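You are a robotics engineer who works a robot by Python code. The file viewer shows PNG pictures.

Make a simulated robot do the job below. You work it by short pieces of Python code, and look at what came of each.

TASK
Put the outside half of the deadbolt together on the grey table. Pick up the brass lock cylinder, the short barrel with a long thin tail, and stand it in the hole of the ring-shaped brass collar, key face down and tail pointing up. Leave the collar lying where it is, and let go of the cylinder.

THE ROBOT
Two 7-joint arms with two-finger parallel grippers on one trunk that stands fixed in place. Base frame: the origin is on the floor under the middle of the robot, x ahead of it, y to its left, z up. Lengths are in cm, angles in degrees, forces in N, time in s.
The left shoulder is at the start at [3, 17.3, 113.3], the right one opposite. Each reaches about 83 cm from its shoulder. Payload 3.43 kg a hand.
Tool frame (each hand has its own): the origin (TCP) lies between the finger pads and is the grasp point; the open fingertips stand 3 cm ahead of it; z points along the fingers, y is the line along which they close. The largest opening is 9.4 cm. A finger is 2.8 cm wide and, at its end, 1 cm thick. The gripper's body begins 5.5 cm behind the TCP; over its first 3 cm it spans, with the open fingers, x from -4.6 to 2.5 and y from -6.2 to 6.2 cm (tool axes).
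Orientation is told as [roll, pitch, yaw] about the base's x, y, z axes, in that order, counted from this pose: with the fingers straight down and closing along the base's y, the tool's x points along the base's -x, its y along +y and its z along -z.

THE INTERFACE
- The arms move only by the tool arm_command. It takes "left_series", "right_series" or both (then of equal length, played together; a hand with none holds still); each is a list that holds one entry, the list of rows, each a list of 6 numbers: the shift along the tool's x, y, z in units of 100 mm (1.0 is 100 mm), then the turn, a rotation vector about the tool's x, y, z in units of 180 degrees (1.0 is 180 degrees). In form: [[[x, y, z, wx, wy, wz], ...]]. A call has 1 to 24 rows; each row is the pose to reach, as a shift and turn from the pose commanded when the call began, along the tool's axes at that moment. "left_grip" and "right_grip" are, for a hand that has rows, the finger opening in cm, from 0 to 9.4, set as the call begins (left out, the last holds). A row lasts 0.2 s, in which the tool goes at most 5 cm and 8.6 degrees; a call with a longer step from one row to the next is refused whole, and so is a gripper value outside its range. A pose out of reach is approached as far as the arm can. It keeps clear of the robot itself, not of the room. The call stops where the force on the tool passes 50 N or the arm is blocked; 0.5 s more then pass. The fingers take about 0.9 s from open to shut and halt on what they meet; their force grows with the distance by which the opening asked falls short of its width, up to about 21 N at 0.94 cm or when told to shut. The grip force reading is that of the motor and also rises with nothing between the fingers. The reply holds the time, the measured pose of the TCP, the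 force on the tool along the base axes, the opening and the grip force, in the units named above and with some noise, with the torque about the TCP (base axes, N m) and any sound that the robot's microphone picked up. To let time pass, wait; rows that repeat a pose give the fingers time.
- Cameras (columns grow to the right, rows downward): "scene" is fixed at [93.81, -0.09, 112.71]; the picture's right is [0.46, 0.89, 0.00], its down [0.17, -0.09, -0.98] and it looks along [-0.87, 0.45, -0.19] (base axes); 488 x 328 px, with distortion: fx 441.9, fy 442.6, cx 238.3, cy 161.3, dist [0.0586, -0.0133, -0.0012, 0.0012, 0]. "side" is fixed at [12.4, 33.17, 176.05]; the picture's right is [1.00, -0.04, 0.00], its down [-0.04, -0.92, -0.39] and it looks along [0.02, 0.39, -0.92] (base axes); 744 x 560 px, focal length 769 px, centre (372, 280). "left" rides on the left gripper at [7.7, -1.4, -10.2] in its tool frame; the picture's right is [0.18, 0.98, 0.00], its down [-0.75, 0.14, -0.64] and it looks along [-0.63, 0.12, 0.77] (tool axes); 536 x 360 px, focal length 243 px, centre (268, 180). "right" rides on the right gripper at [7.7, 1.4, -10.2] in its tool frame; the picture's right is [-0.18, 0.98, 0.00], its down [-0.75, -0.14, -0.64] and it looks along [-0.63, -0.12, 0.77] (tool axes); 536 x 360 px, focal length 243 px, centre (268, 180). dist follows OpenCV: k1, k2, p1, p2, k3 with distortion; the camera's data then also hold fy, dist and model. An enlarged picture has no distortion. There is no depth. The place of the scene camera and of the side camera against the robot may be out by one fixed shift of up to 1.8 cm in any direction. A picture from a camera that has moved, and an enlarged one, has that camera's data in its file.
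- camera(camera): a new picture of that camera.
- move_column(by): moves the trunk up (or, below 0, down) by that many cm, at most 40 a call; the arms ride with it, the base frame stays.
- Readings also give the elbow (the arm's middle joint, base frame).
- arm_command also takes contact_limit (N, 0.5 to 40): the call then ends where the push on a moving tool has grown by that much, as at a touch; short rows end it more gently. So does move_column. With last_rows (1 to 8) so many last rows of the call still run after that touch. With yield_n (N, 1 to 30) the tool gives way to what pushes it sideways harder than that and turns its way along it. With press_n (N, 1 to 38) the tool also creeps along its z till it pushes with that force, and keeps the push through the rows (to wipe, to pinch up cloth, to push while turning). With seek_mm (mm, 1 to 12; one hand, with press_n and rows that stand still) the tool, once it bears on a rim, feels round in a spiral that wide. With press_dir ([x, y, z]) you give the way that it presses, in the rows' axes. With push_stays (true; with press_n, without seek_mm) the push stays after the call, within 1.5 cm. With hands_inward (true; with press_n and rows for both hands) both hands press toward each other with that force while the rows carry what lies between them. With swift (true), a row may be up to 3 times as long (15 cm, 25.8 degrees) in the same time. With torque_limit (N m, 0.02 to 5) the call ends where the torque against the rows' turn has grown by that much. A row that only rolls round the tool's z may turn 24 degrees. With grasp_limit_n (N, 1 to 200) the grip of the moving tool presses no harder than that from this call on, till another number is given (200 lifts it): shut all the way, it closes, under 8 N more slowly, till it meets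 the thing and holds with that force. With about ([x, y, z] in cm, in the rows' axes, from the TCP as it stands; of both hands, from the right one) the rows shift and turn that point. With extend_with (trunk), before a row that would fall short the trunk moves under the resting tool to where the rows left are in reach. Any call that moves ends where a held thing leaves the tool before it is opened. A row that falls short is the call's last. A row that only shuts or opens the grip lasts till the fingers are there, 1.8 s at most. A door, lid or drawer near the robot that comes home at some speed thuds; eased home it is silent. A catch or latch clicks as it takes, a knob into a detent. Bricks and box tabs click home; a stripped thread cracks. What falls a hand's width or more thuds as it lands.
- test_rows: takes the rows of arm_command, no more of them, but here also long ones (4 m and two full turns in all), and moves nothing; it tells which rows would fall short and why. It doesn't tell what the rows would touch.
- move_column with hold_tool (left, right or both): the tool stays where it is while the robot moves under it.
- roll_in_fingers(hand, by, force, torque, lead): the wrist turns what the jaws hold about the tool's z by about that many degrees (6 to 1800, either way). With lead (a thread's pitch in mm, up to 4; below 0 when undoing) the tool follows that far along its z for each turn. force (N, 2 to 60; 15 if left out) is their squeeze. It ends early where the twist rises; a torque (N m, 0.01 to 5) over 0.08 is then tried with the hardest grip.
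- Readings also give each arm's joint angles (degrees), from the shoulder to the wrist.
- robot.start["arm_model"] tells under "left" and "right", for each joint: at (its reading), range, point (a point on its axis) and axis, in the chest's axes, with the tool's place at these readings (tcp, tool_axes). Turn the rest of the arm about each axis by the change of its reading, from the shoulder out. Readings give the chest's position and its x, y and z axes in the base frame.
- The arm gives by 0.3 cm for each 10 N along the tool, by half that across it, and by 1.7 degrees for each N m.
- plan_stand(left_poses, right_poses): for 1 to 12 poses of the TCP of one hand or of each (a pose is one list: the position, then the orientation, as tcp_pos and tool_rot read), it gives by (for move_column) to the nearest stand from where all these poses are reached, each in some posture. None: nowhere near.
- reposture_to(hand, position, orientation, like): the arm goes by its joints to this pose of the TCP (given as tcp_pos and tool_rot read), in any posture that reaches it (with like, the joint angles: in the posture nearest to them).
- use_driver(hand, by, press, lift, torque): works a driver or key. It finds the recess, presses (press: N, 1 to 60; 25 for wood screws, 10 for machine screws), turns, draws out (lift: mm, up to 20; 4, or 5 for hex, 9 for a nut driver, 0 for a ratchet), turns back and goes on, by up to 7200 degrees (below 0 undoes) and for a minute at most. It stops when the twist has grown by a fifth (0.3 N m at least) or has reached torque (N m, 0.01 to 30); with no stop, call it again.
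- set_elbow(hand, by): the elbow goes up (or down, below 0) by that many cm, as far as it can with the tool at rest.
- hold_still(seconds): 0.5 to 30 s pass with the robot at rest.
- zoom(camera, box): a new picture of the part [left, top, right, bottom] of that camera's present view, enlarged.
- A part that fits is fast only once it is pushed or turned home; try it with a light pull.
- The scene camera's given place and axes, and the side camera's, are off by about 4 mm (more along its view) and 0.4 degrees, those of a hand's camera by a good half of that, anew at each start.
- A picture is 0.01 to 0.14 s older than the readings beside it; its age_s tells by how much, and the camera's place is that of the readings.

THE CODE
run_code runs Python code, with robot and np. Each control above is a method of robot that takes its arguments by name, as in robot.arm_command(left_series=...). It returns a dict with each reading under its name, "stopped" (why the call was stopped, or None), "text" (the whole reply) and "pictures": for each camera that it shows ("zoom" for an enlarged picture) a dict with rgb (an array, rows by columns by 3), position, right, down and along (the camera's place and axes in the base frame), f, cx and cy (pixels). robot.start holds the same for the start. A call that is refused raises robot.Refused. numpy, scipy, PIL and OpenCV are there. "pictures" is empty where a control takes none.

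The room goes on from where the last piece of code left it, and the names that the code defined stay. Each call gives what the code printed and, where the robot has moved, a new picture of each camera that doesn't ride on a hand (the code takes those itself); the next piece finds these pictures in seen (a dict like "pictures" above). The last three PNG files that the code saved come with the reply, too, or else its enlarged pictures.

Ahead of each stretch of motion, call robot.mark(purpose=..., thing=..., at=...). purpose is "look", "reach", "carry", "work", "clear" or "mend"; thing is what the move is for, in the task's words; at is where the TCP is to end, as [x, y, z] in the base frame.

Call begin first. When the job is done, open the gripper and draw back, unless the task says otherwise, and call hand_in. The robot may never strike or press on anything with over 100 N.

Request:
begin()

```text
The code runs in /workdir/runs/start0.
time: 0.0
left_tcp_pos: [3.73, 54.5, 103.24]
left_tool_rot: [0.1, 0.1, 0.1]
left_wrist_force: [0.0, -0.1, 0.0]
left_torque: [-0.02, 0.01, -0.04]
left_gripper_width: 9.43
left_finger_force: 0.1
left_joint angles: [86.2, -0.9, -2.3, 116.8, -0.8, 44.1, -88.1]
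left_elbow: [3.04, 31.35, 142.45]
right_tcp_pos: [42.52, 5.57, 98.8]
right_tool_rot: [0.0, 0.0, -0.1]
right_wrist_force: [0.0, 0.4, 0.0]
right_torque: [-0.03, -0.01, 0.01]
right_gripper_width: 9.42
right_finger_force: 0.0
right_joint angles: [-42.6, 47.4, -16.3, 97.8, -7.3, 46.6, 35.8]
right_elbow: [22.98, -8.37, 136.86]
trunk travel left (down, up): [-25.0, 16.0]
chest position: [0.08, 0.07, 113.29]
chest axes: [[1.0, 0.0, 0.0], [0.0, 1.0, 0.0], [0.0, 0.0, 1.0]]
at 0 s; pictures: scene, side
```

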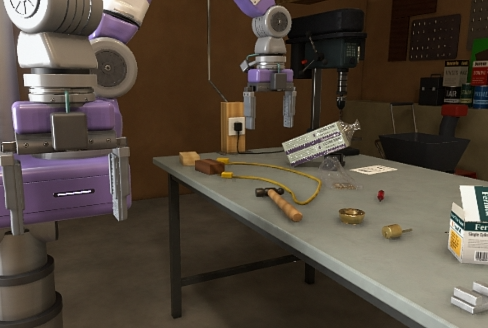

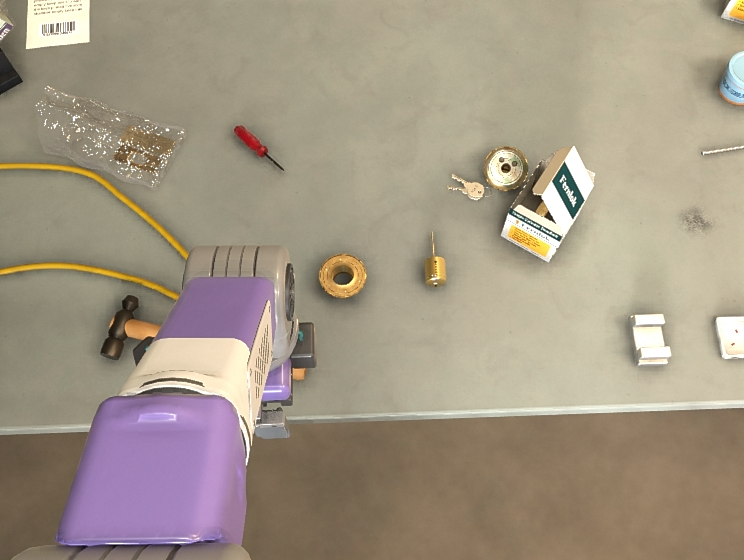

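```python
import numpy as np
from PIL import Image
print(robot.start.keys())
print(robot.start['arm_model'])
for k,v in robot.start['pictures'].items():
    print(k,{a:b for a,b in v.items() if a!='rgb'})
z1=robot.zoom(camera='side',box=[300,210,480,330])
z2=robot.zoom(camera='scene',box=[325,190,425,255])
for i,z in enumerate([z1,z2]):
    p=z['pictures']['zoom']
    print({a:b for a,b in p.items() if a!='rgb'},p['rgb'].shape)
    Image.fromarray(p['rgb']).save(f'z{i}.png')
```

```text
dict_keys(['stopped', 'text', 'time', 'left_tcp_pos', 'left_tool_rot', 'left_wrist_force', 'left_torque', 'left_gripper_width', 'left_finger_force', 'left_joint angles', 'left_elbow', 'right_tcp_pos', 'right_tool_rot', 'right_wrist_force', 'right_torque', 'right_gripper_width', 'right_finger_force', 'right_joint angles', 'right_elbow', 'trunk travel left (down, up)', 'chest position', 'chest axes', 'pictures', 'arm_model'])
{'left': {'at': [86.24, -0.94, -2.32, 116.78, -0.76, 44.12, -88.11], 'range': [[-129.0, 129.0], [-84.0, 118.0], [-147.0, 147.0], [2.0, 147.0], [-164.0, 164.0], [-115.0, 115.0], [-172.0, 172.0]], 'point': [[3.0, 11.92, -14.85], [3.0, 17.34, 0.0], [2.99, 20.51, 9.14], [3.05, 31.25, 29.3], [3.31, 40.43, 24.93], [3.77, 54.51, 10.41], [3.77, 54.51, 3.41]], 'axis': [[0.0, 0.3429, 0.9394], [-0.9979, 0.0616, -0.0225], [0.0011, -0.3275, -0.9449], [-0.9997, 0.0234, -0.0093], [-0.0229, -0.6957, 0.718], [-0.9995, 0.0329, 0.0], [0.0, 0.0001, 1.0]], 'slides': [False, False, False, False, False, False, False], 'tcp': [3.77, 54.5, -10.09], 'tool_axes': [[-1.0, 0.0, 0.0], [0.0, 1.0, -0.0001], [0.0, -0.0001, -1.0]]}, 'right': {'at': [-42.6, 47.36, -16.34, 97.81, -7.29, 46.56, 35.78], 'range': [[-129.0, 129.0], [-84.0, 118.0], [-147.0, 147.0], [2.0, 147.0], [-164.0, 164.0], [-115.0, 115.0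], [-172.0, 172.0]], 'point': [[3.0, -11.92, -14.85], [3.0, -17.34, 0.0], [8.24, -15.07, 7.81], [22.83, -8.12, 23.95], [30.67, -3.02, 19.96], [42.59, 5.57, 6.05], [42.59, 5.57, -0.95]], 'axis': [[0.0, 0.3429, -0.9394], [-0.6769, 0.6914, 0.2524], [0.5414, 0.2354, 0.8071], [-0.5093, 0.8557, 0.0921], [0.5891, 0.4246, -0.6875], [-0.5847, 0.8112, 0.0], [0.0001, 0.0, -1.0]], 'slides': [False, False, False, False, False, False, False], 'tcp': [42.59, 5.57, -14.45], 'tool_axes': [[-1.0, -0.0001, -0.0001], [-0.0001, 1.0, 0.0], [0.0001, 0.0, -1.0]]}}
scene {'position': array([ 9.3810e+01, -9.0000e-02,  1.1271e+02]), 'right': array([0.4588, 0.8885, 0.    ]), 'down': array([ 0.168 , -0.0868, -0.982 ]), 'along': array([-0.8725,  0.4505, -0.1891]), 'f': 441.9, 'cx': 238.3, 'cy': 161.3, 'fy': 442.6, 'dist': array([ 0.0586, -0.0133, -0.0012,  0.0012,  0.    ]), 'model': 'radial', 'age_s': 0.023}
right {'position': array([ 35.  ,   7.02, 108.93]), 'right': array([ 1.834e-01,  9.830e-01, -2.000e-04]), 'down': array([ 0.7533, -0.1404,  0.6424]), 'along': array([ 0.6315, -0.118 , -0.7663]), 'f': 243.4, 'cx': 268.0, 'cy': 180.0, 'age_s': 0.013}
left {'position': array([ -3.74,  53.12, 113.34]), 'right': array([-0.1849,  0.9827, -0.0015]), 'down': array([0.7539, 0.1428, 0.6413]), 'along': array([ 0.6305,  0.1175, -0.7673]), 'f': 243.4, 'cx': 268.0, 'cy': 180.0, 'age_s': 0.028}
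side {'position': array([ 12.4 ,  33.17, 176.05]), 'right': array([ 0.9992, -0.0393,  0.    ]), 'down': array([-0.0362, -0.9199, -0.3904]), 'along': array([ 0.0154,  0.3901, -0.9206]), 'f': 769.3, 'cx': 372.0, 'cy': 280.0, 'age_s': 0.032}
{'position': array([ 12.4 ,  33.17, 176.05]), 'right': array([ 0.9992, -0.0393,  0.    ]), 'down': array([-0.0362, -0.9199, -0.3904]), 'along': array([ 0.0154,  0.3901, -0.9206]), 'f': 3179.7, 'cx': 297.6, 'cy': 321.3, 'age_s': 0.032} (560, 744, 3)
{'position': array([ 9.3810e+01, -9.0000e-02,  1.1271e+02]), 'right': array([0.4588, 0.8885, 0.    ]), 'down': array([ 0.168 , -0.0868, -0.982 ]), 'along': array([-0.8725,  0.4505, -0.1891]), 'f': 2193.4, 'cx': -428.3, 'cy': -138.2, 'age_s': 0.023} (327, 488, 3)
at 0 s; pictures: z0.png, z1.png
```

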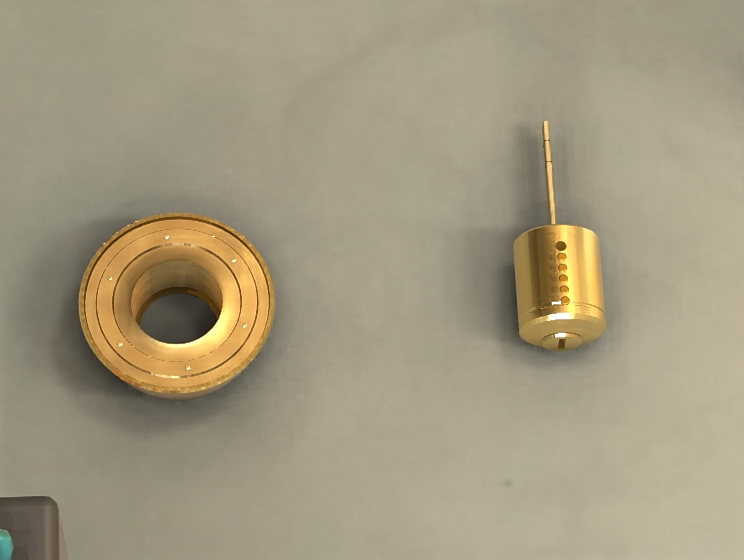

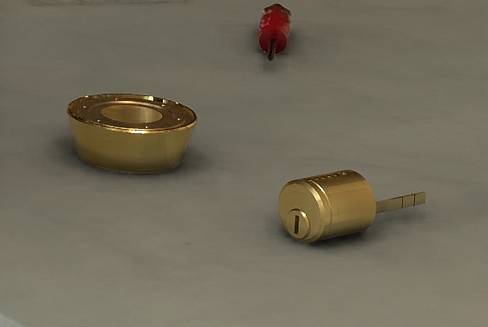

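```python
P={}
def snap(name,cam,box=None,scale=1):
    if box is None:
        r=robot.camera(camera=cam); p=r['pictures'][cam]
    else:
        r=robot.zoom(camera=cam,box=box); p=r['pictures']['zoom']
    P[name]=p
    im=Image.fromarray(p['rgb'])
    if scale!=1: im=im.resize((im.width*scale,im.height*scale),Image.LANCZOS)
    im.save(name+'.png')
    print(name,p['rgb'].shape,{a:b for a,b in p.items() if a!='rgb'})
    return p
snap('l0','left',scale=2)
snap('sc_cyl','scene',[370,212,425,249],2)
snap('sc_col','scene',[325,198,380,235],2)
```

```text
l0 (360, 536, 3) {'position': array([ -3.74,  53.12, 113.34]), 'right': array([-0.1849,  0.9827, -0.0015]), 'down': array([0.7539, 0.1428, 0.6413]), 'along': array([ 0.6305,  0.1175, -0.7673]), 'f': 243.4, 'cx': 268.0, 'cy': 180.0, 'age_s': 0.028}
sc_cyl (327, 488, 3) {'position': array([ 9.3810e+01, -9.0000e-02,  1.1271e+02]), 'right': array([0.4588, 0.8885, 0.    ]), 'down': array([ 0.168 , -0.0868, -0.982 ]), 'along': array([-0.8725,  0.4505, -0.1891]), 'f': 3930.6, 'cx': -1157.5, 'cy': -446.4, 'age_s': 0.023}
sc_col (327, 488, 3) {'position': array([ 9.3810e+01, -9.0000e-02,  1.1271e+02]), 'right': array([0.4588, 0.8885, 0.    ]), 'down': array([ 0.168 , -0.0868, -0.982 ]), 'along': array([-0.8725,  0.4505, -0.1891]), 'f': 3930.6, 'cx': -765.9, 'cy': -324.7, 'age_s': 0.023}
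at 0 s; pictures: l0.png, sc_cyl.png, sc_col.png
```

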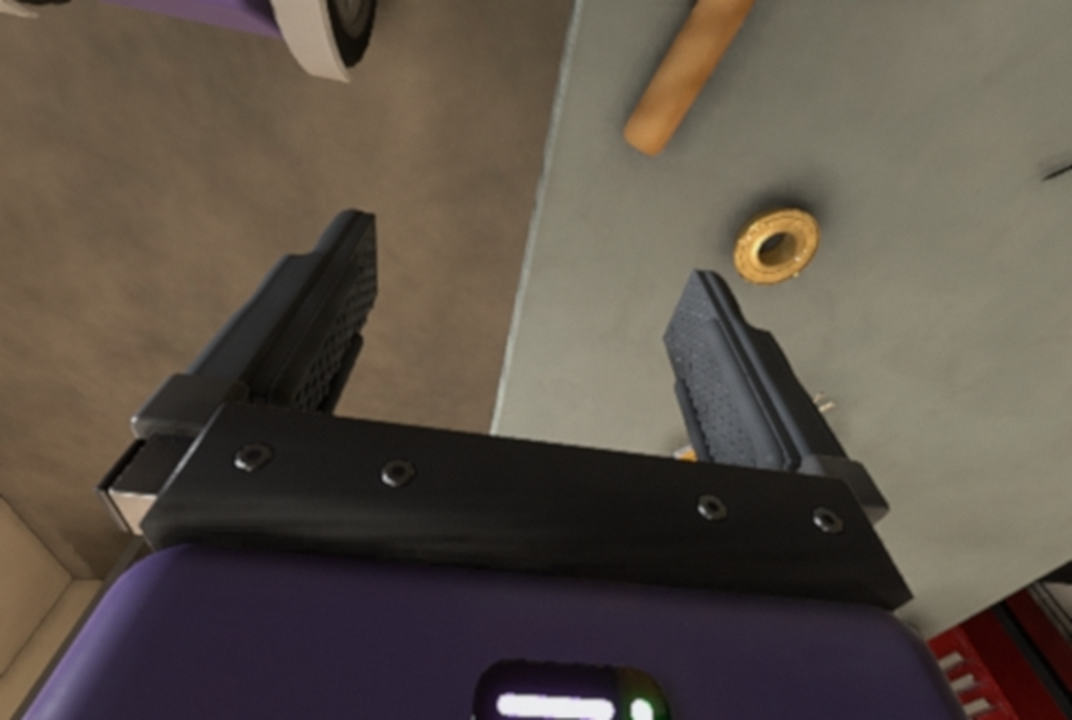

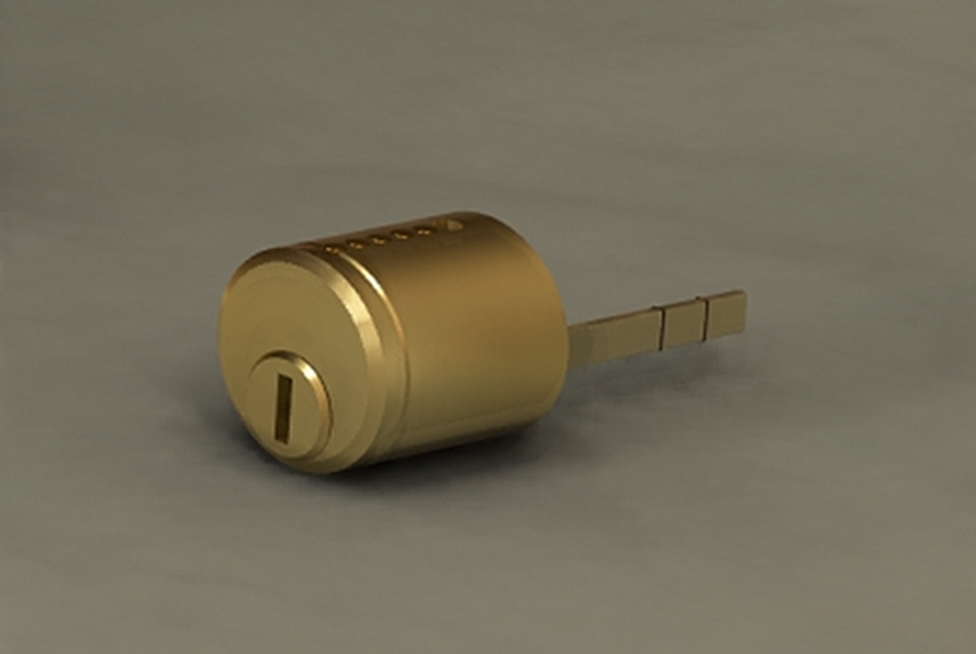

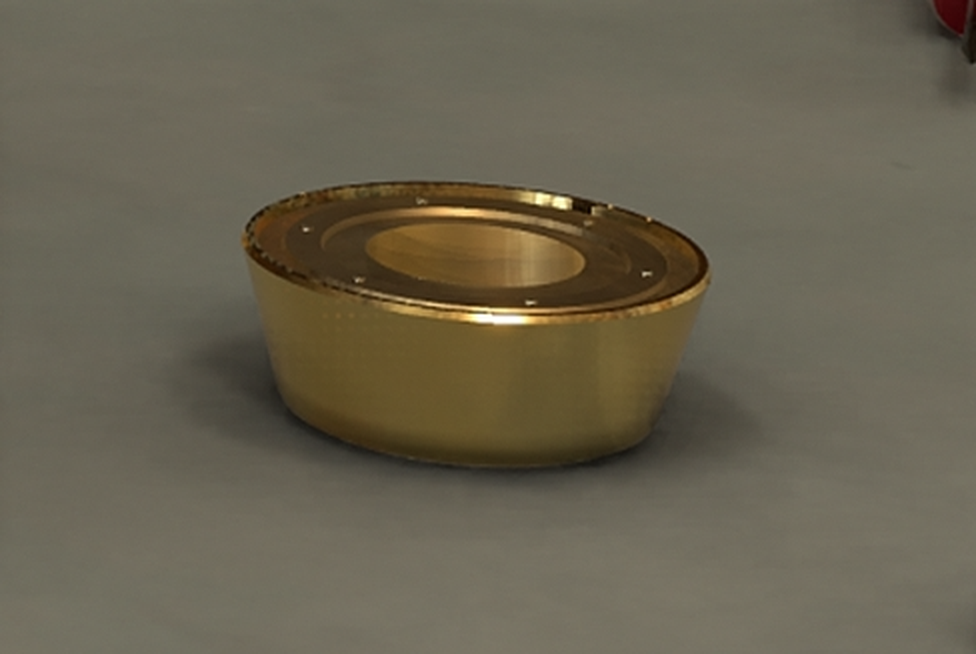

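```python
snap('si_cyl','side',[390,225,480,293],2)
snap('si_col','side',[298,242,388,310],2)
```

```text
si_cyl (560, 744, 3) {'position': array([ 12.4 ,  33.17, 176.05]), 'right': array([ 0.9992, -0.0393,  0.    ]), 'down': array([-0.0362, -0.9199, -0.3904]), 'along': array([ 0.0154,  0.3901, -0.9206]), 'f': 6335.4, 'cx': -146.8, 'cy': 452.9, 'age_s': 0.032}
si_col (560, 744, 3) {'position': array([ 12.4 ,  33.17, 176.05]), 'right': array([ 0.9992, -0.0393,  0.    ]), 'down': array([-0.0362, -0.9199, -0.3904]), 'along': array([ 0.0154,  0.3901, -0.9206]), 'f': 6335.4, 'cx': 610.8, 'cy': 312.9, 'age_s': 0.032}
at 0 s; pictures: si_cyl.png, si_col.png
```

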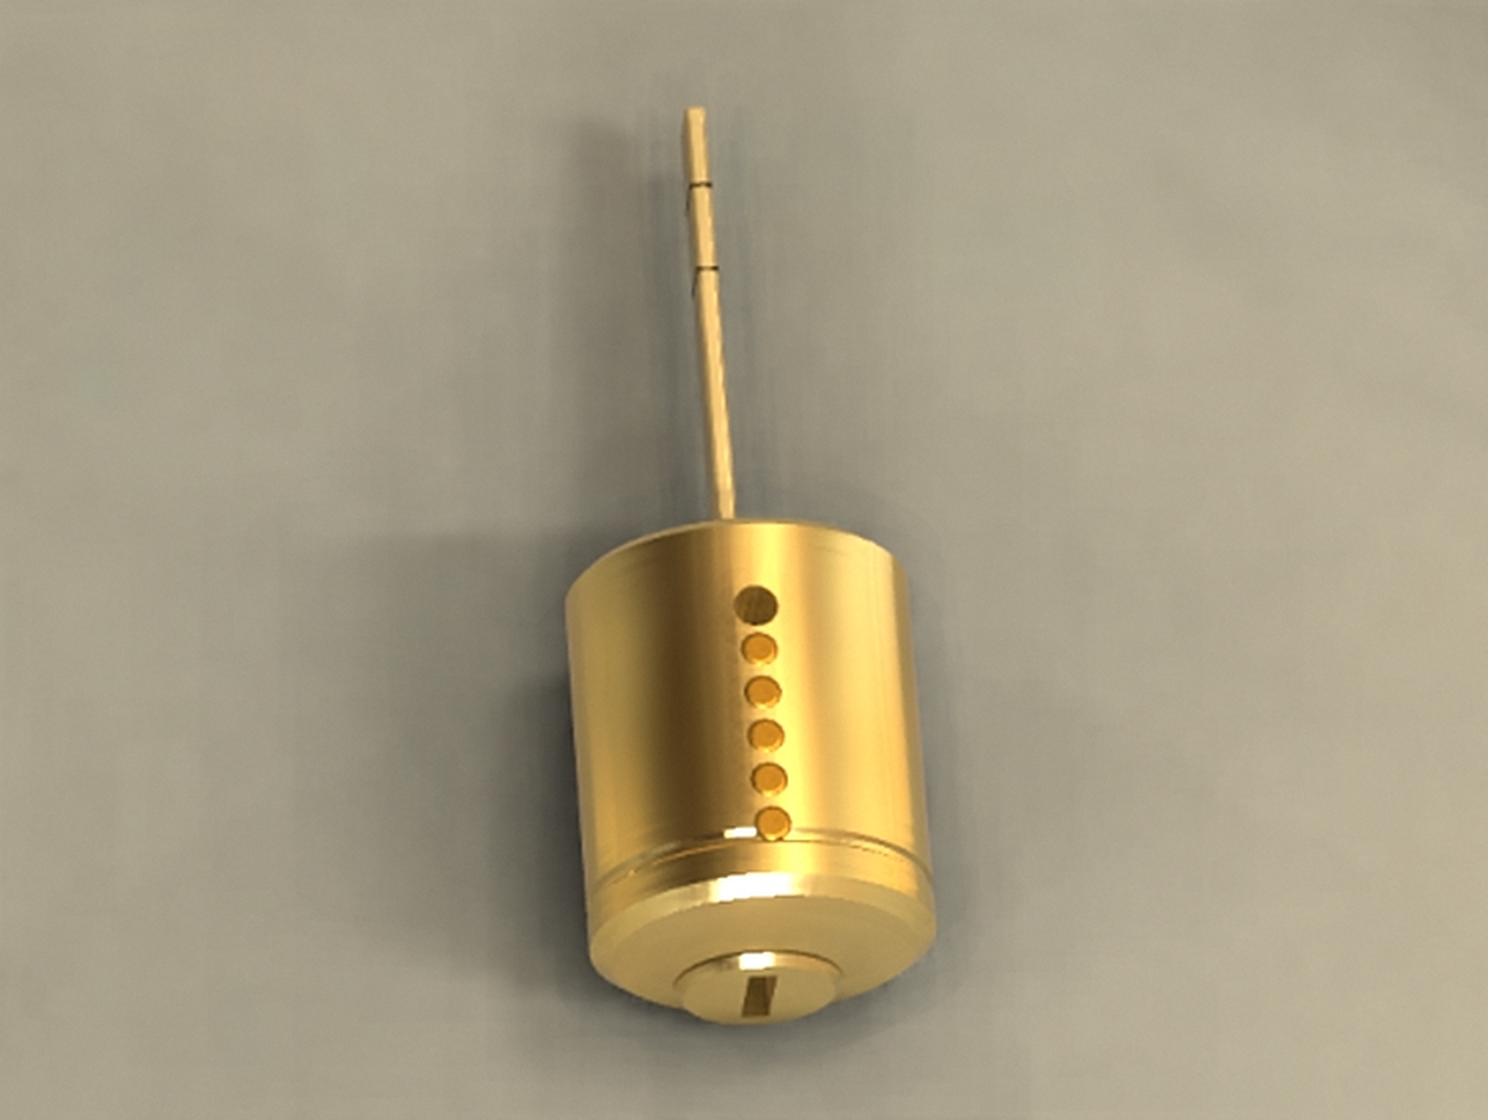

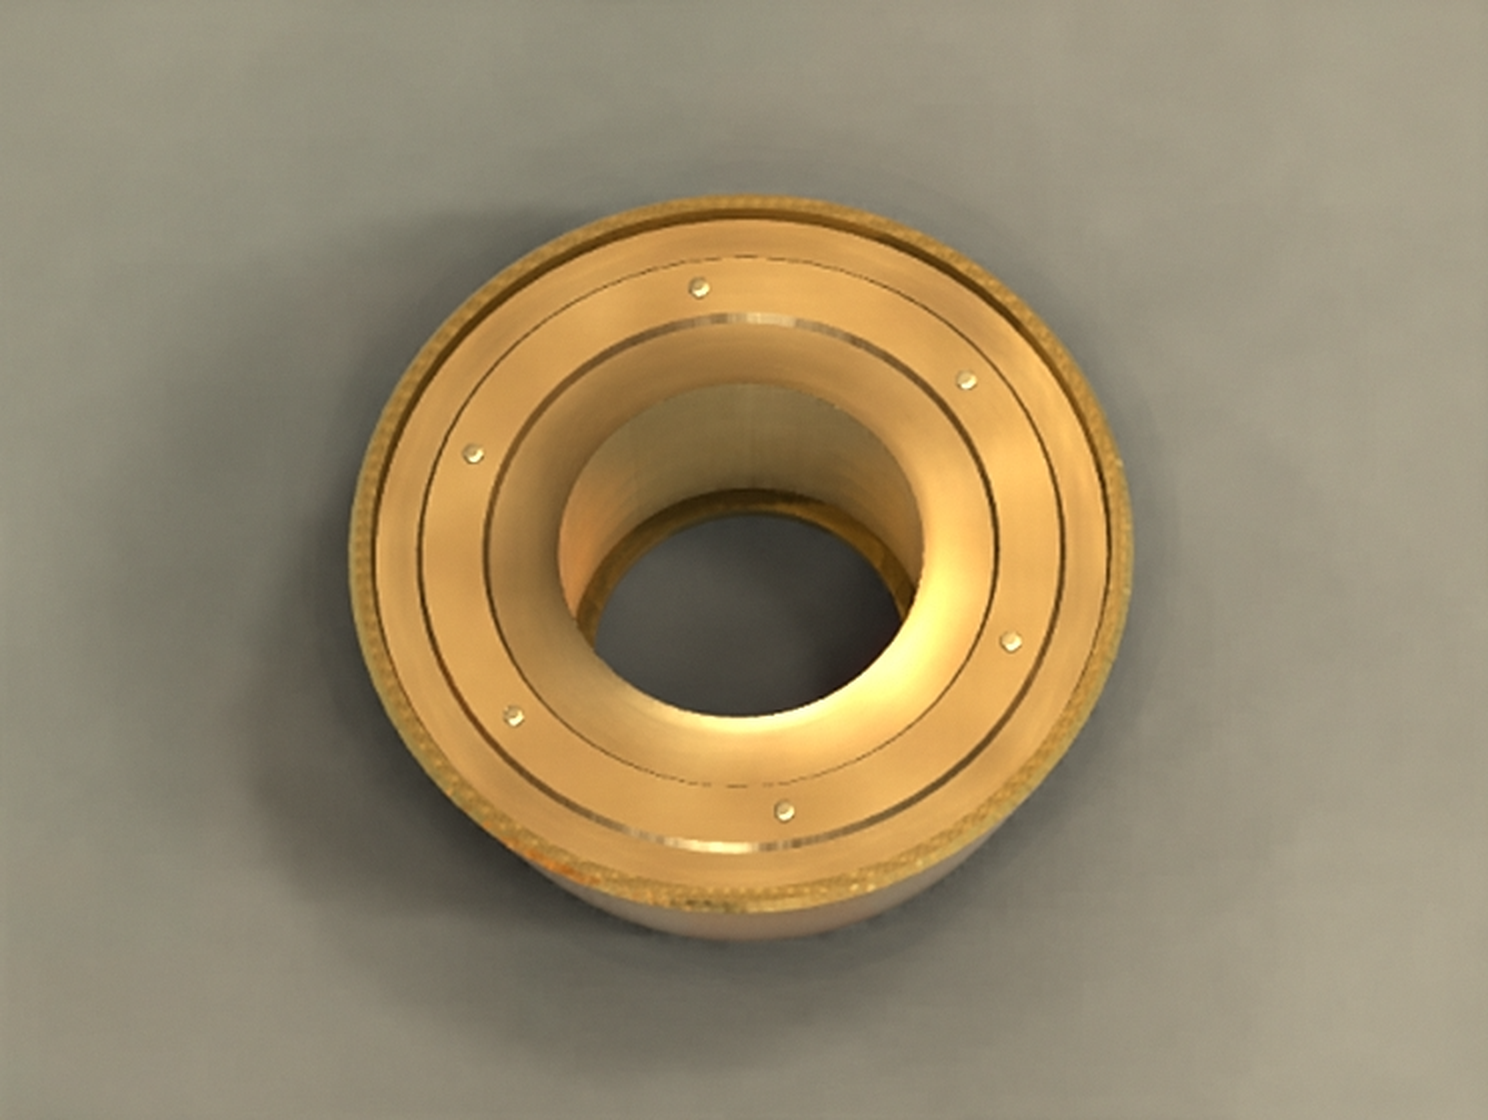

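```python
def ray(p,u,v,s=1):
    u=(u+0.5)/s-0.5 if False else u/s; v=v/s
    d=p['along']+p['right']*(u-p['cx'])/p['f']+p['down']*(v-p['cy'])/p.get('fy',p['f'])
    return np.array(p['position'],float),d/np.linalg.norm(d)
def tri(rays):
    A=np.zeros((3,3));b=np.zeros(3)
    for o,d in rays:
        M=np.eye(3)-np.outer(d,d);A+=M;b+=M@o
    x=np.linalg.solve(A,b)
    return x,[round(float(np.linalg.norm(np.cross(x-o,d))),3) for o,d in rays]
def onz(r,z):
    o,d=r;return o+d*(z-o[2])/d[2]
def proj(p,X,s=1):
    d=np.array(X)-p['position']
    z=d@p['along']
    return np.stack([(d@p['right'])/z*p['f']+p['cx'],(d@p['down'])/z*p['f']+p['cy']],-1)*s
np.set_printoptions(precision=3,suppress=True)
print('bore',tri([ray(P['si_col'],741,550,2),ray(P['sc_col'],475,255,2)]))
print('bore3',tri([ray(P['si_col'],741,550,2),ray(P['sc_col'],475,255,2),ray(P['l0'],777,246,2)]))
print('bore si-l',tri([ray(P['si_col'],741,550,2),ray(P['l0'],777,246,2)]))
print('bore sc-l',tri([ray(P['sc_col'],475,255,2),ray(P['l0'],777,246,2)]))
print('key',tri([ray(P['si_cyl'],759,996,2),ray(P['sc_cyl'],284,409,2)]))
print('tailtip top',tri([ray(P['si_cyl'],696,108,2),ray(P['sc_cyl'],744,291,2)]))
print('hole',tri([ray(P['si_cyl'],756,605,2),ray(P['sc_cyl'],452,224,2)]))
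print('pin1',tri([ray(P['si_cyl'],772,823,2),ray(P['sc_cyl'],333,249,2)]))
snap('l_col','left',[350,95,430,149],2)
```

```text
bore (array([10.122, 75.57 , 78.35 ]), [0.168, 0.168])
bore3 (array([10.179, 75.351, 78.286]), [0.174, 0.331, 0.381])
bore si-l (array([10.118, 75.289, 78.086]), [0.243, 0.243])
bore sc-l (array([10.305, 75.26 , 78.294]), [0.339, 0.339])
key (array([23.057, 74.199, 76.789]), [0.171, 0.171])
tailtip top (array([23.091, 82.49 , 77.053]), [0.179, 0.179])
hole (array([23.086, 76.926, 78.869]), [0.199, 0.199])
pin1 (array([23.054, 74.9  , 78.852]), [0.162, 0.162])
l_col (360, 536, 3) {'position': array([ -3.74,  53.12, 113.34]), 'right': array([-0.185,  0.983, -0.002]), 'down': array([0.754, 0.143, 0.641]), 'along': array([ 0.63 ,  0.117, -0.767]), 'f': 1622.5, 'cx': -545.3, 'cy': 566.7, 'age_s': 0.028}
at 0 s; pictures: l_col.png
```

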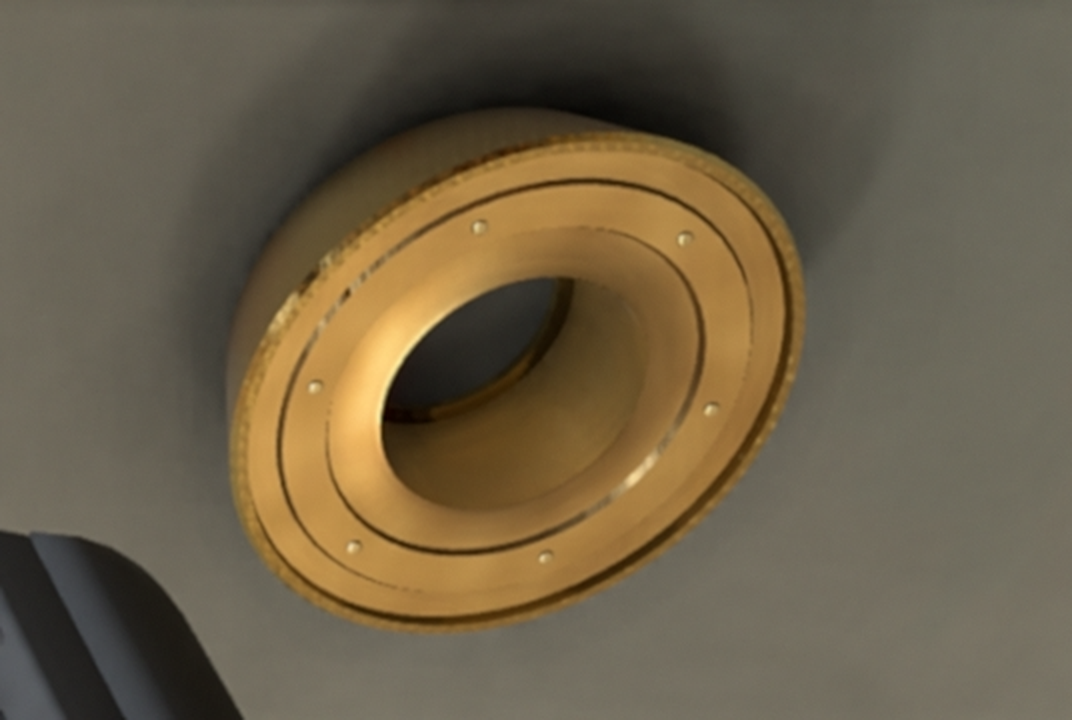

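```python
from scipy.spatial.transform import Rotation as Rot, Slerp
R0=np.diag([-1.,1,-1])
def rpy2R(r): return Rot.from_euler('xyz',r,degrees=True).as_matrix()@R0
def R2rpy(R): return Rot.from_matrix(R@R0.T).as_euler('xyz',degrees=True)
def Rz(a): return Rot.from_euler('z',a,degrees=True).as_matrix()
def Ry(a): return Rot.from_euler('y',a,degrees=True).as_matrix()
def Rx(a): return Rot.from_euler('x',a,degrees=True).as_matrix()
def toolR(tail_az,beta,gam=0):
    # tail points along azimuth; beta>0: the hand leans over the tail, fingers point to key face; tool x toward the key face
    return Rz(tail_az)@Rx(gam)@Ry(beta)@R0
for beta in [-25,-15,-5,0,5,10,20,30,45]:
  for gam in [0,-15]:
    R=toolR(90,beta,gam)
    c=np.array([23.07,76.3,77.4]); p=c-2.0*R[:,2]
    try:
        r=robot.plan_stand(left_poses=[list(p)+list(R2rpy(R))])
        print(beta,gam,R[:,2],r['text'][:200].replace('\n',' | '))
    except robot.Refused as e: print(beta,'ref',e)
snap('sc_rf','scene',[0,130,150,230],2)
snap('sc_lf','scene',[225,70,315,131],2)
snap('l_f','left',[290,120,470,241],2)
```

```text
-25 0 [ 0.     0.423 -0.906] by: -10.0
-25 -15 [ 0.235  0.423 -0.875] by: -10.0
-15 0 [ 0.     0.259 -0.966] by: -10.0
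-15 -15 [ 0.25   0.259 -0.933] by: -10.0
-5 0 [ 0.     0.087 -0.996] by: None
-5 -15 [ 0.258  0.087 -0.962] by: -10.0
0 0 [ 0.  0. -1.] by: None
0 -15 [ 0.259 -0.    -0.966] by: None
5 0 [-0.    -0.087 -0.996] by: None
5 -15 [ 0.258 -0.087 -0.962] by: None
10 0 [-0.    -0.174 -0.985] by: None
10 -15 [ 0.255 -0.174 -0.951] by: None
20 0 [-0.    -0.342 -0.94 ] by: None
20 -15 [ 0.243 -0.342 -0.908] by: None
30 0 [-0.    -0.5   -0.866] by: None
30 -15 [ 0.224 -0.5   -0.837] by: None
45 0 [-0.    -0.707 -0.707] by: None
45 -15 [ 0.183 -0.707 -0.683] by: None
sc_rf (327, 488, 3) {'position': array([ 93.81,  -0.09, 112.71]), 'right': array([0.459, 0.888, 0.   ]), 'down': array([ 0.168, -0.087, -0.982]), 'along': array([-0.873,  0.451, -0.189]), 'f': 1452.5, 'cx': 775.0, 'cy': 102.3, 'age_s': 0.023}
sc_lf (327, 488, 3) {'position': array([ 93.81,  -0.09, 112.71]), 'right': array([0.459, 0.888, 0.   ]), 'down': array([ 0.168, -0.087, -0.982]), 'along': array([-0.873,  0.451, -0.189]), 'f': 2384.9, 'cx': 73.3, 'cy': 490.2, 'age_s': 0.023}
l_f (360, 536, 3) {'position': array([ -3.74,  53.12, 113.34]), 'right': array([-0.185,  0.983, -0.002]), 'down': array([0.754, 0.143, 0.641]), 'along': array([ 0.63 ,  0.117, -0.767]), 'f': 724.1, 'cx': -65.2, 'cy': 178.5, 'age_s': 0.028}
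at 0 s; pictures: scene, side, sc_rf.png, sc_lf.png, l_f.png
```

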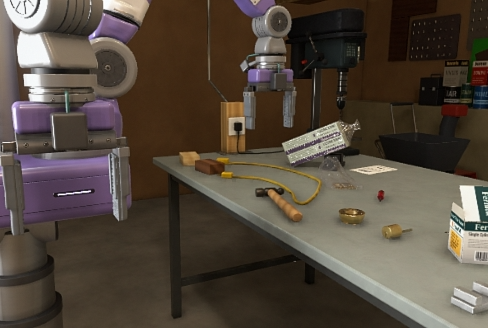

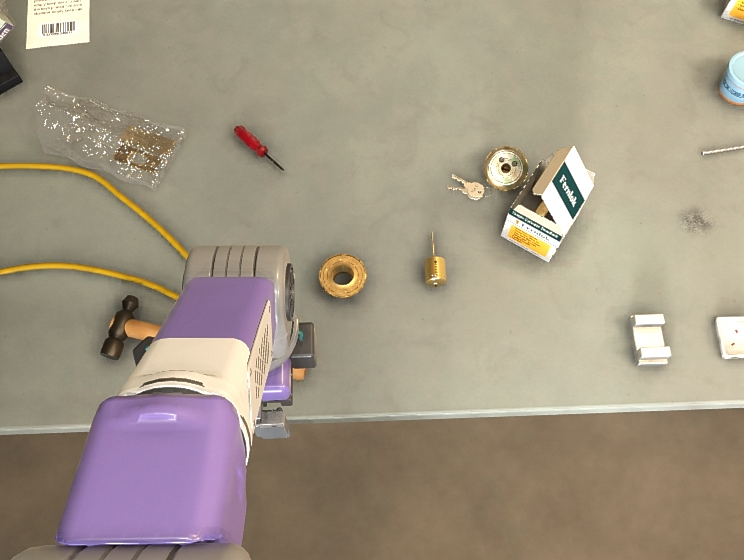

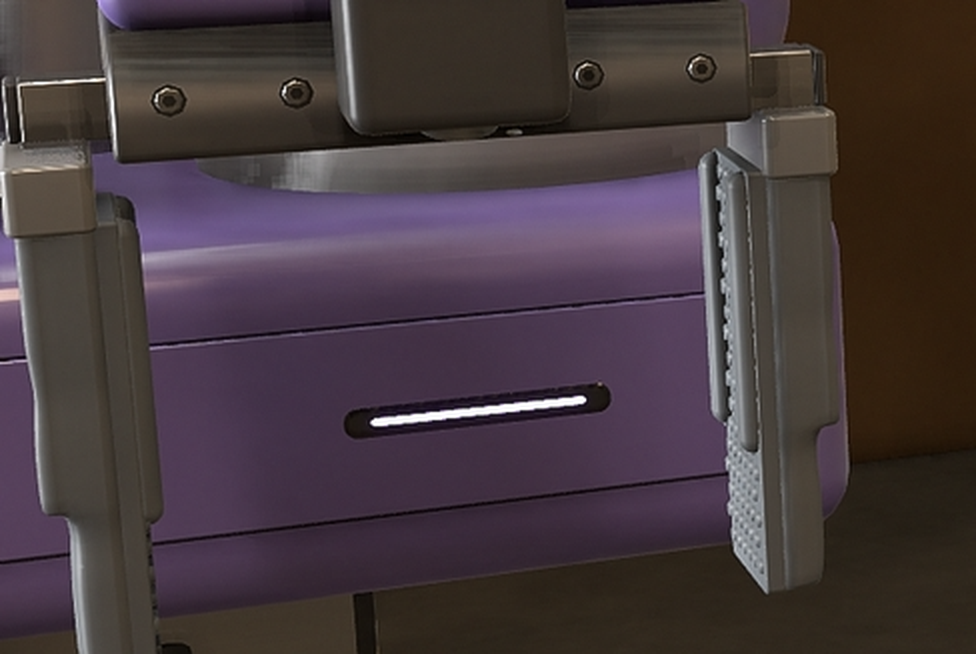

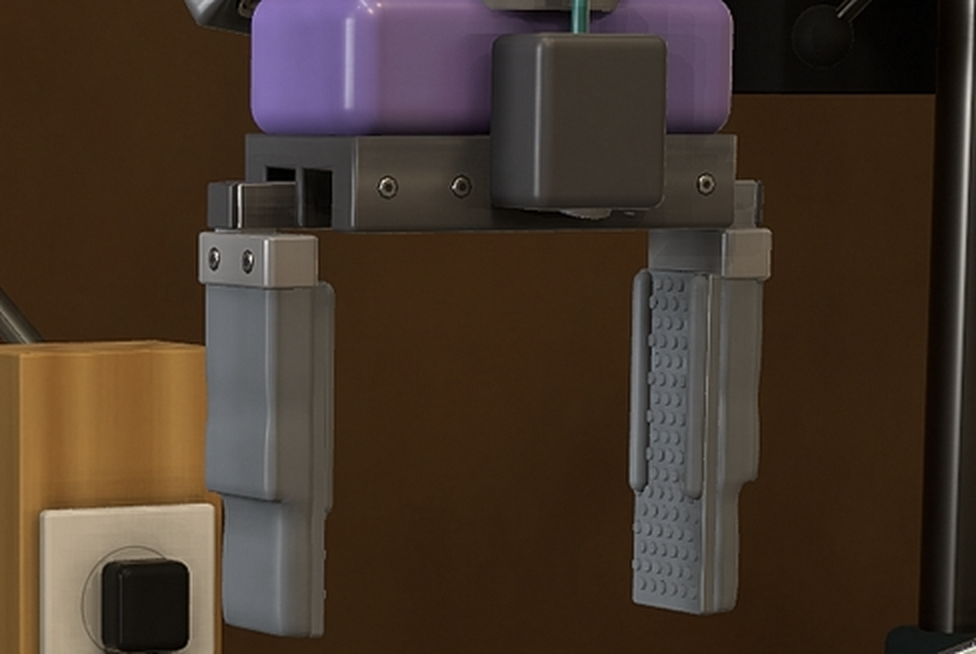

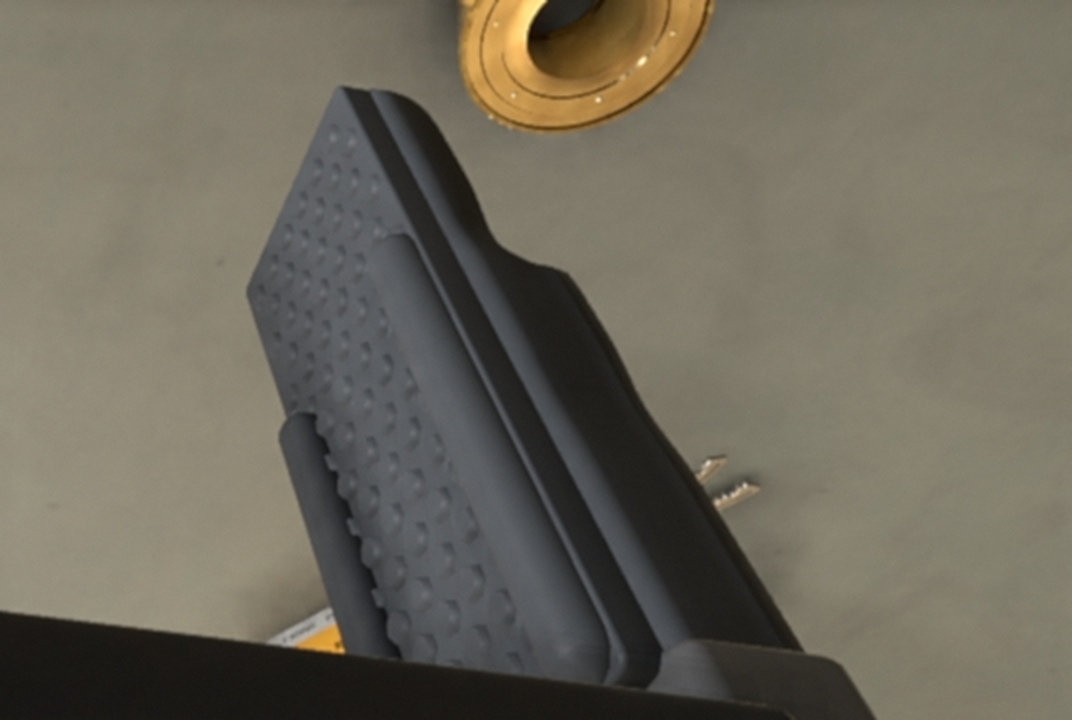

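```python
import cv2
st=robot.start
def pose(r,h='left'): return np.array(r[h+'_tcp_pos'],float),rpy2R(r[h+'_tool_rot'])
pL,RL=pose(st); pR,RR=pose(st,'right')
def draw(name,polys,s=2,out=None,col=(0,255,0)):
    p=P[name]; im=np.array(Image.fromarray(p['rgb']).resize((p['rgb'].shape[1]*s,p['rgb'].shape[0]*s),Image.LANCZOS))
    for X in polys:
        uv=proj(p,np.array(X),s)
        cv2.polylines(im,[np.round((uv-0.5)*16).astype(np.int32)],False,col,1,cv2.LINE_AA,4)
    Image.fromarray(im).save(out or ('d_'+name+'.png'))
def fingers(p,R,w):
    o=[]
    for sg in (1,-1):
        q=np.array([[1.4,sg*w/2,-3],[1.4,sg*w/2,3],[-1.4,sg*w/2,3],[-1.4,sg*w/2,-3]])
        o.append(p+q@R.T)
        q=np.array([[1.4,sg*w/2,3],[1.4,sg*(w/2+1),3],[-1.4,sg*(w/2+1),3],[-1.4,sg*w/2,3]])
        o.append(p+q@R.T)
    return o
draw('l_f',fingers(pL,RL,9.43)); draw('sc_lf',fingers(pL,RL,9.43)); draw('sc_rf',fingers(pR,RR,9.43))
for uv in [(342,87),(247,291)]:
    o,d=ray(P['l_f'],*uv,2); ot=RL.T@(o-pL); dt=RL.T@d
    print(ot,ot+dt*(4.715-ot[1])/dt[1],ot+dt*(3-ot[2])/dt[2])
```

```text
[  7.49   -1.349 -10.089] [1.088 4.715 3.063] [1.119 4.686 3.   ]
[  7.49   -1.349 -10.089] [-1.654  4.715  3.155] [-1.547  4.644  3.   ]
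at 0 s; pictures: d_l_f.png, d_sc_lf.png, d_sc_rf.png
```

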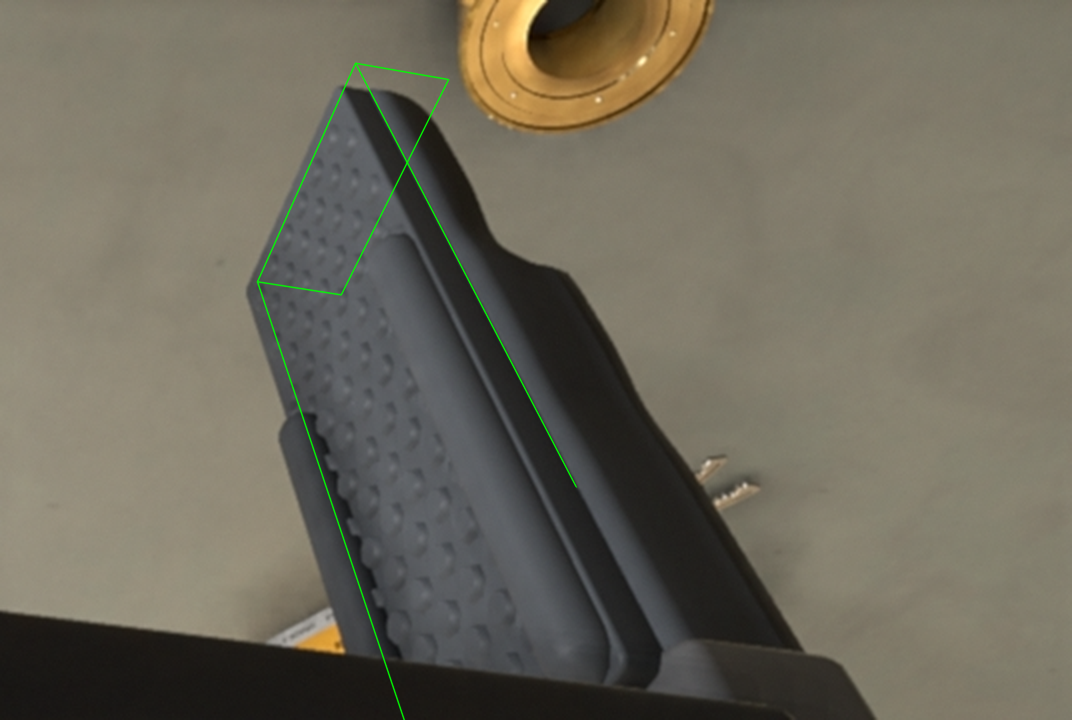

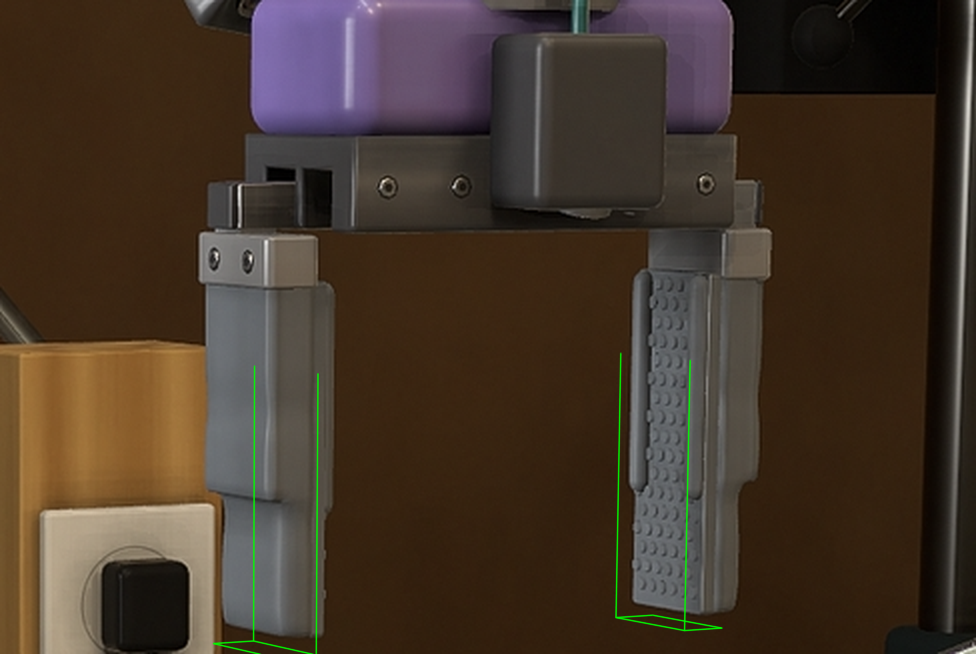

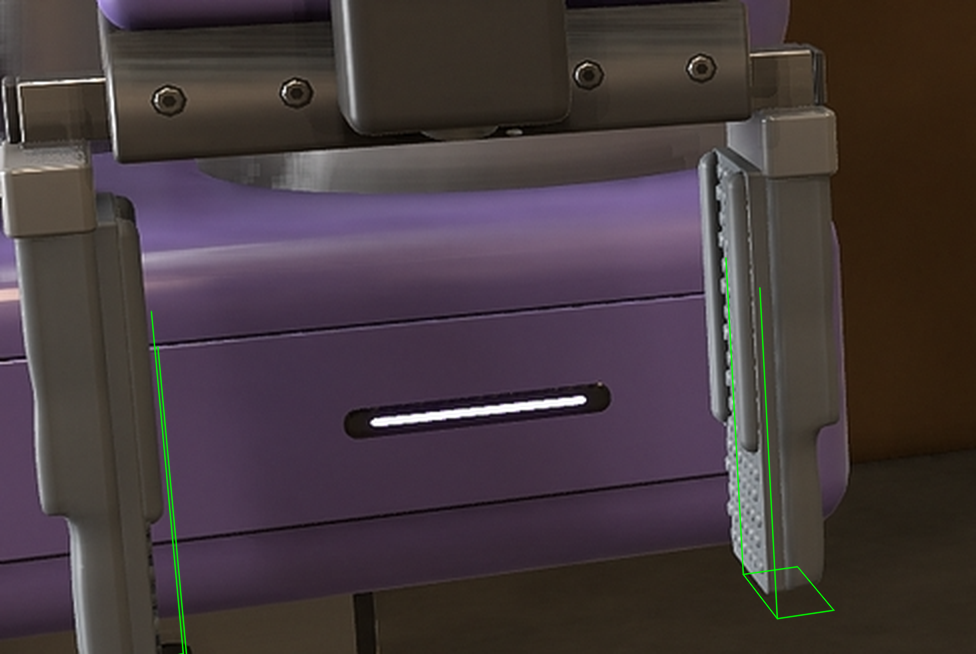

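```python
snap('si_f','side',[230,310,350,450],2)
snap('l_f2','left',[60,90,240,211],2)
snap('sc_rf2','scene',[0,180,135,240],2)
draw('si_f',fingers(pL,RL,9.43)); draw('l_f2',fingers(pL,RL,9.43)); draw('sc_rf2',fingers(pR,RR,9.43))
```

```text
si_f (560, 744, 3) {'position': array([ 12.4 ,  33.17, 176.05]), 'right': array([ 0.999, -0.039,  0.   ]), 'down': array([-0.036, -0.92 , -0.39 ]), 'along': array([ 0.015,  0.39 , -0.921]), 'f': 3077.2, 'cx': 700.0, 'cy': -120.0, 'age_s': 0.032}
l_f2 (360, 536, 3) {'position': array([ -3.74,  53.12, 113.34]), 'right': array([-0.185,  0.983, -0.002]), 'down': array([0.754, 0.143, 0.641]), 'along': array([ 0.63 ,  0.117, -0.767]), 'f': 724.1, 'cx': 619.1, 'cy': 267.8, 'age_s': 0.028}
sc_rf2 (327, 488, 3) {'position': array([ 93.81,  -0.09, 112.71]), 'right': array([0.459, 0.888, 0.   ]), 'down': array([ 0.168, -0.087, -0.982]), 'along': array([-0.873,  0.451, -0.189]), 'f': 1631.5, 'cx': 867.8, 'cy': -15.1, 'age_s': 0.023}
at 0 s; pictures: d_si_f.png, d_l_f2.png, d_sc_rf2.png
```

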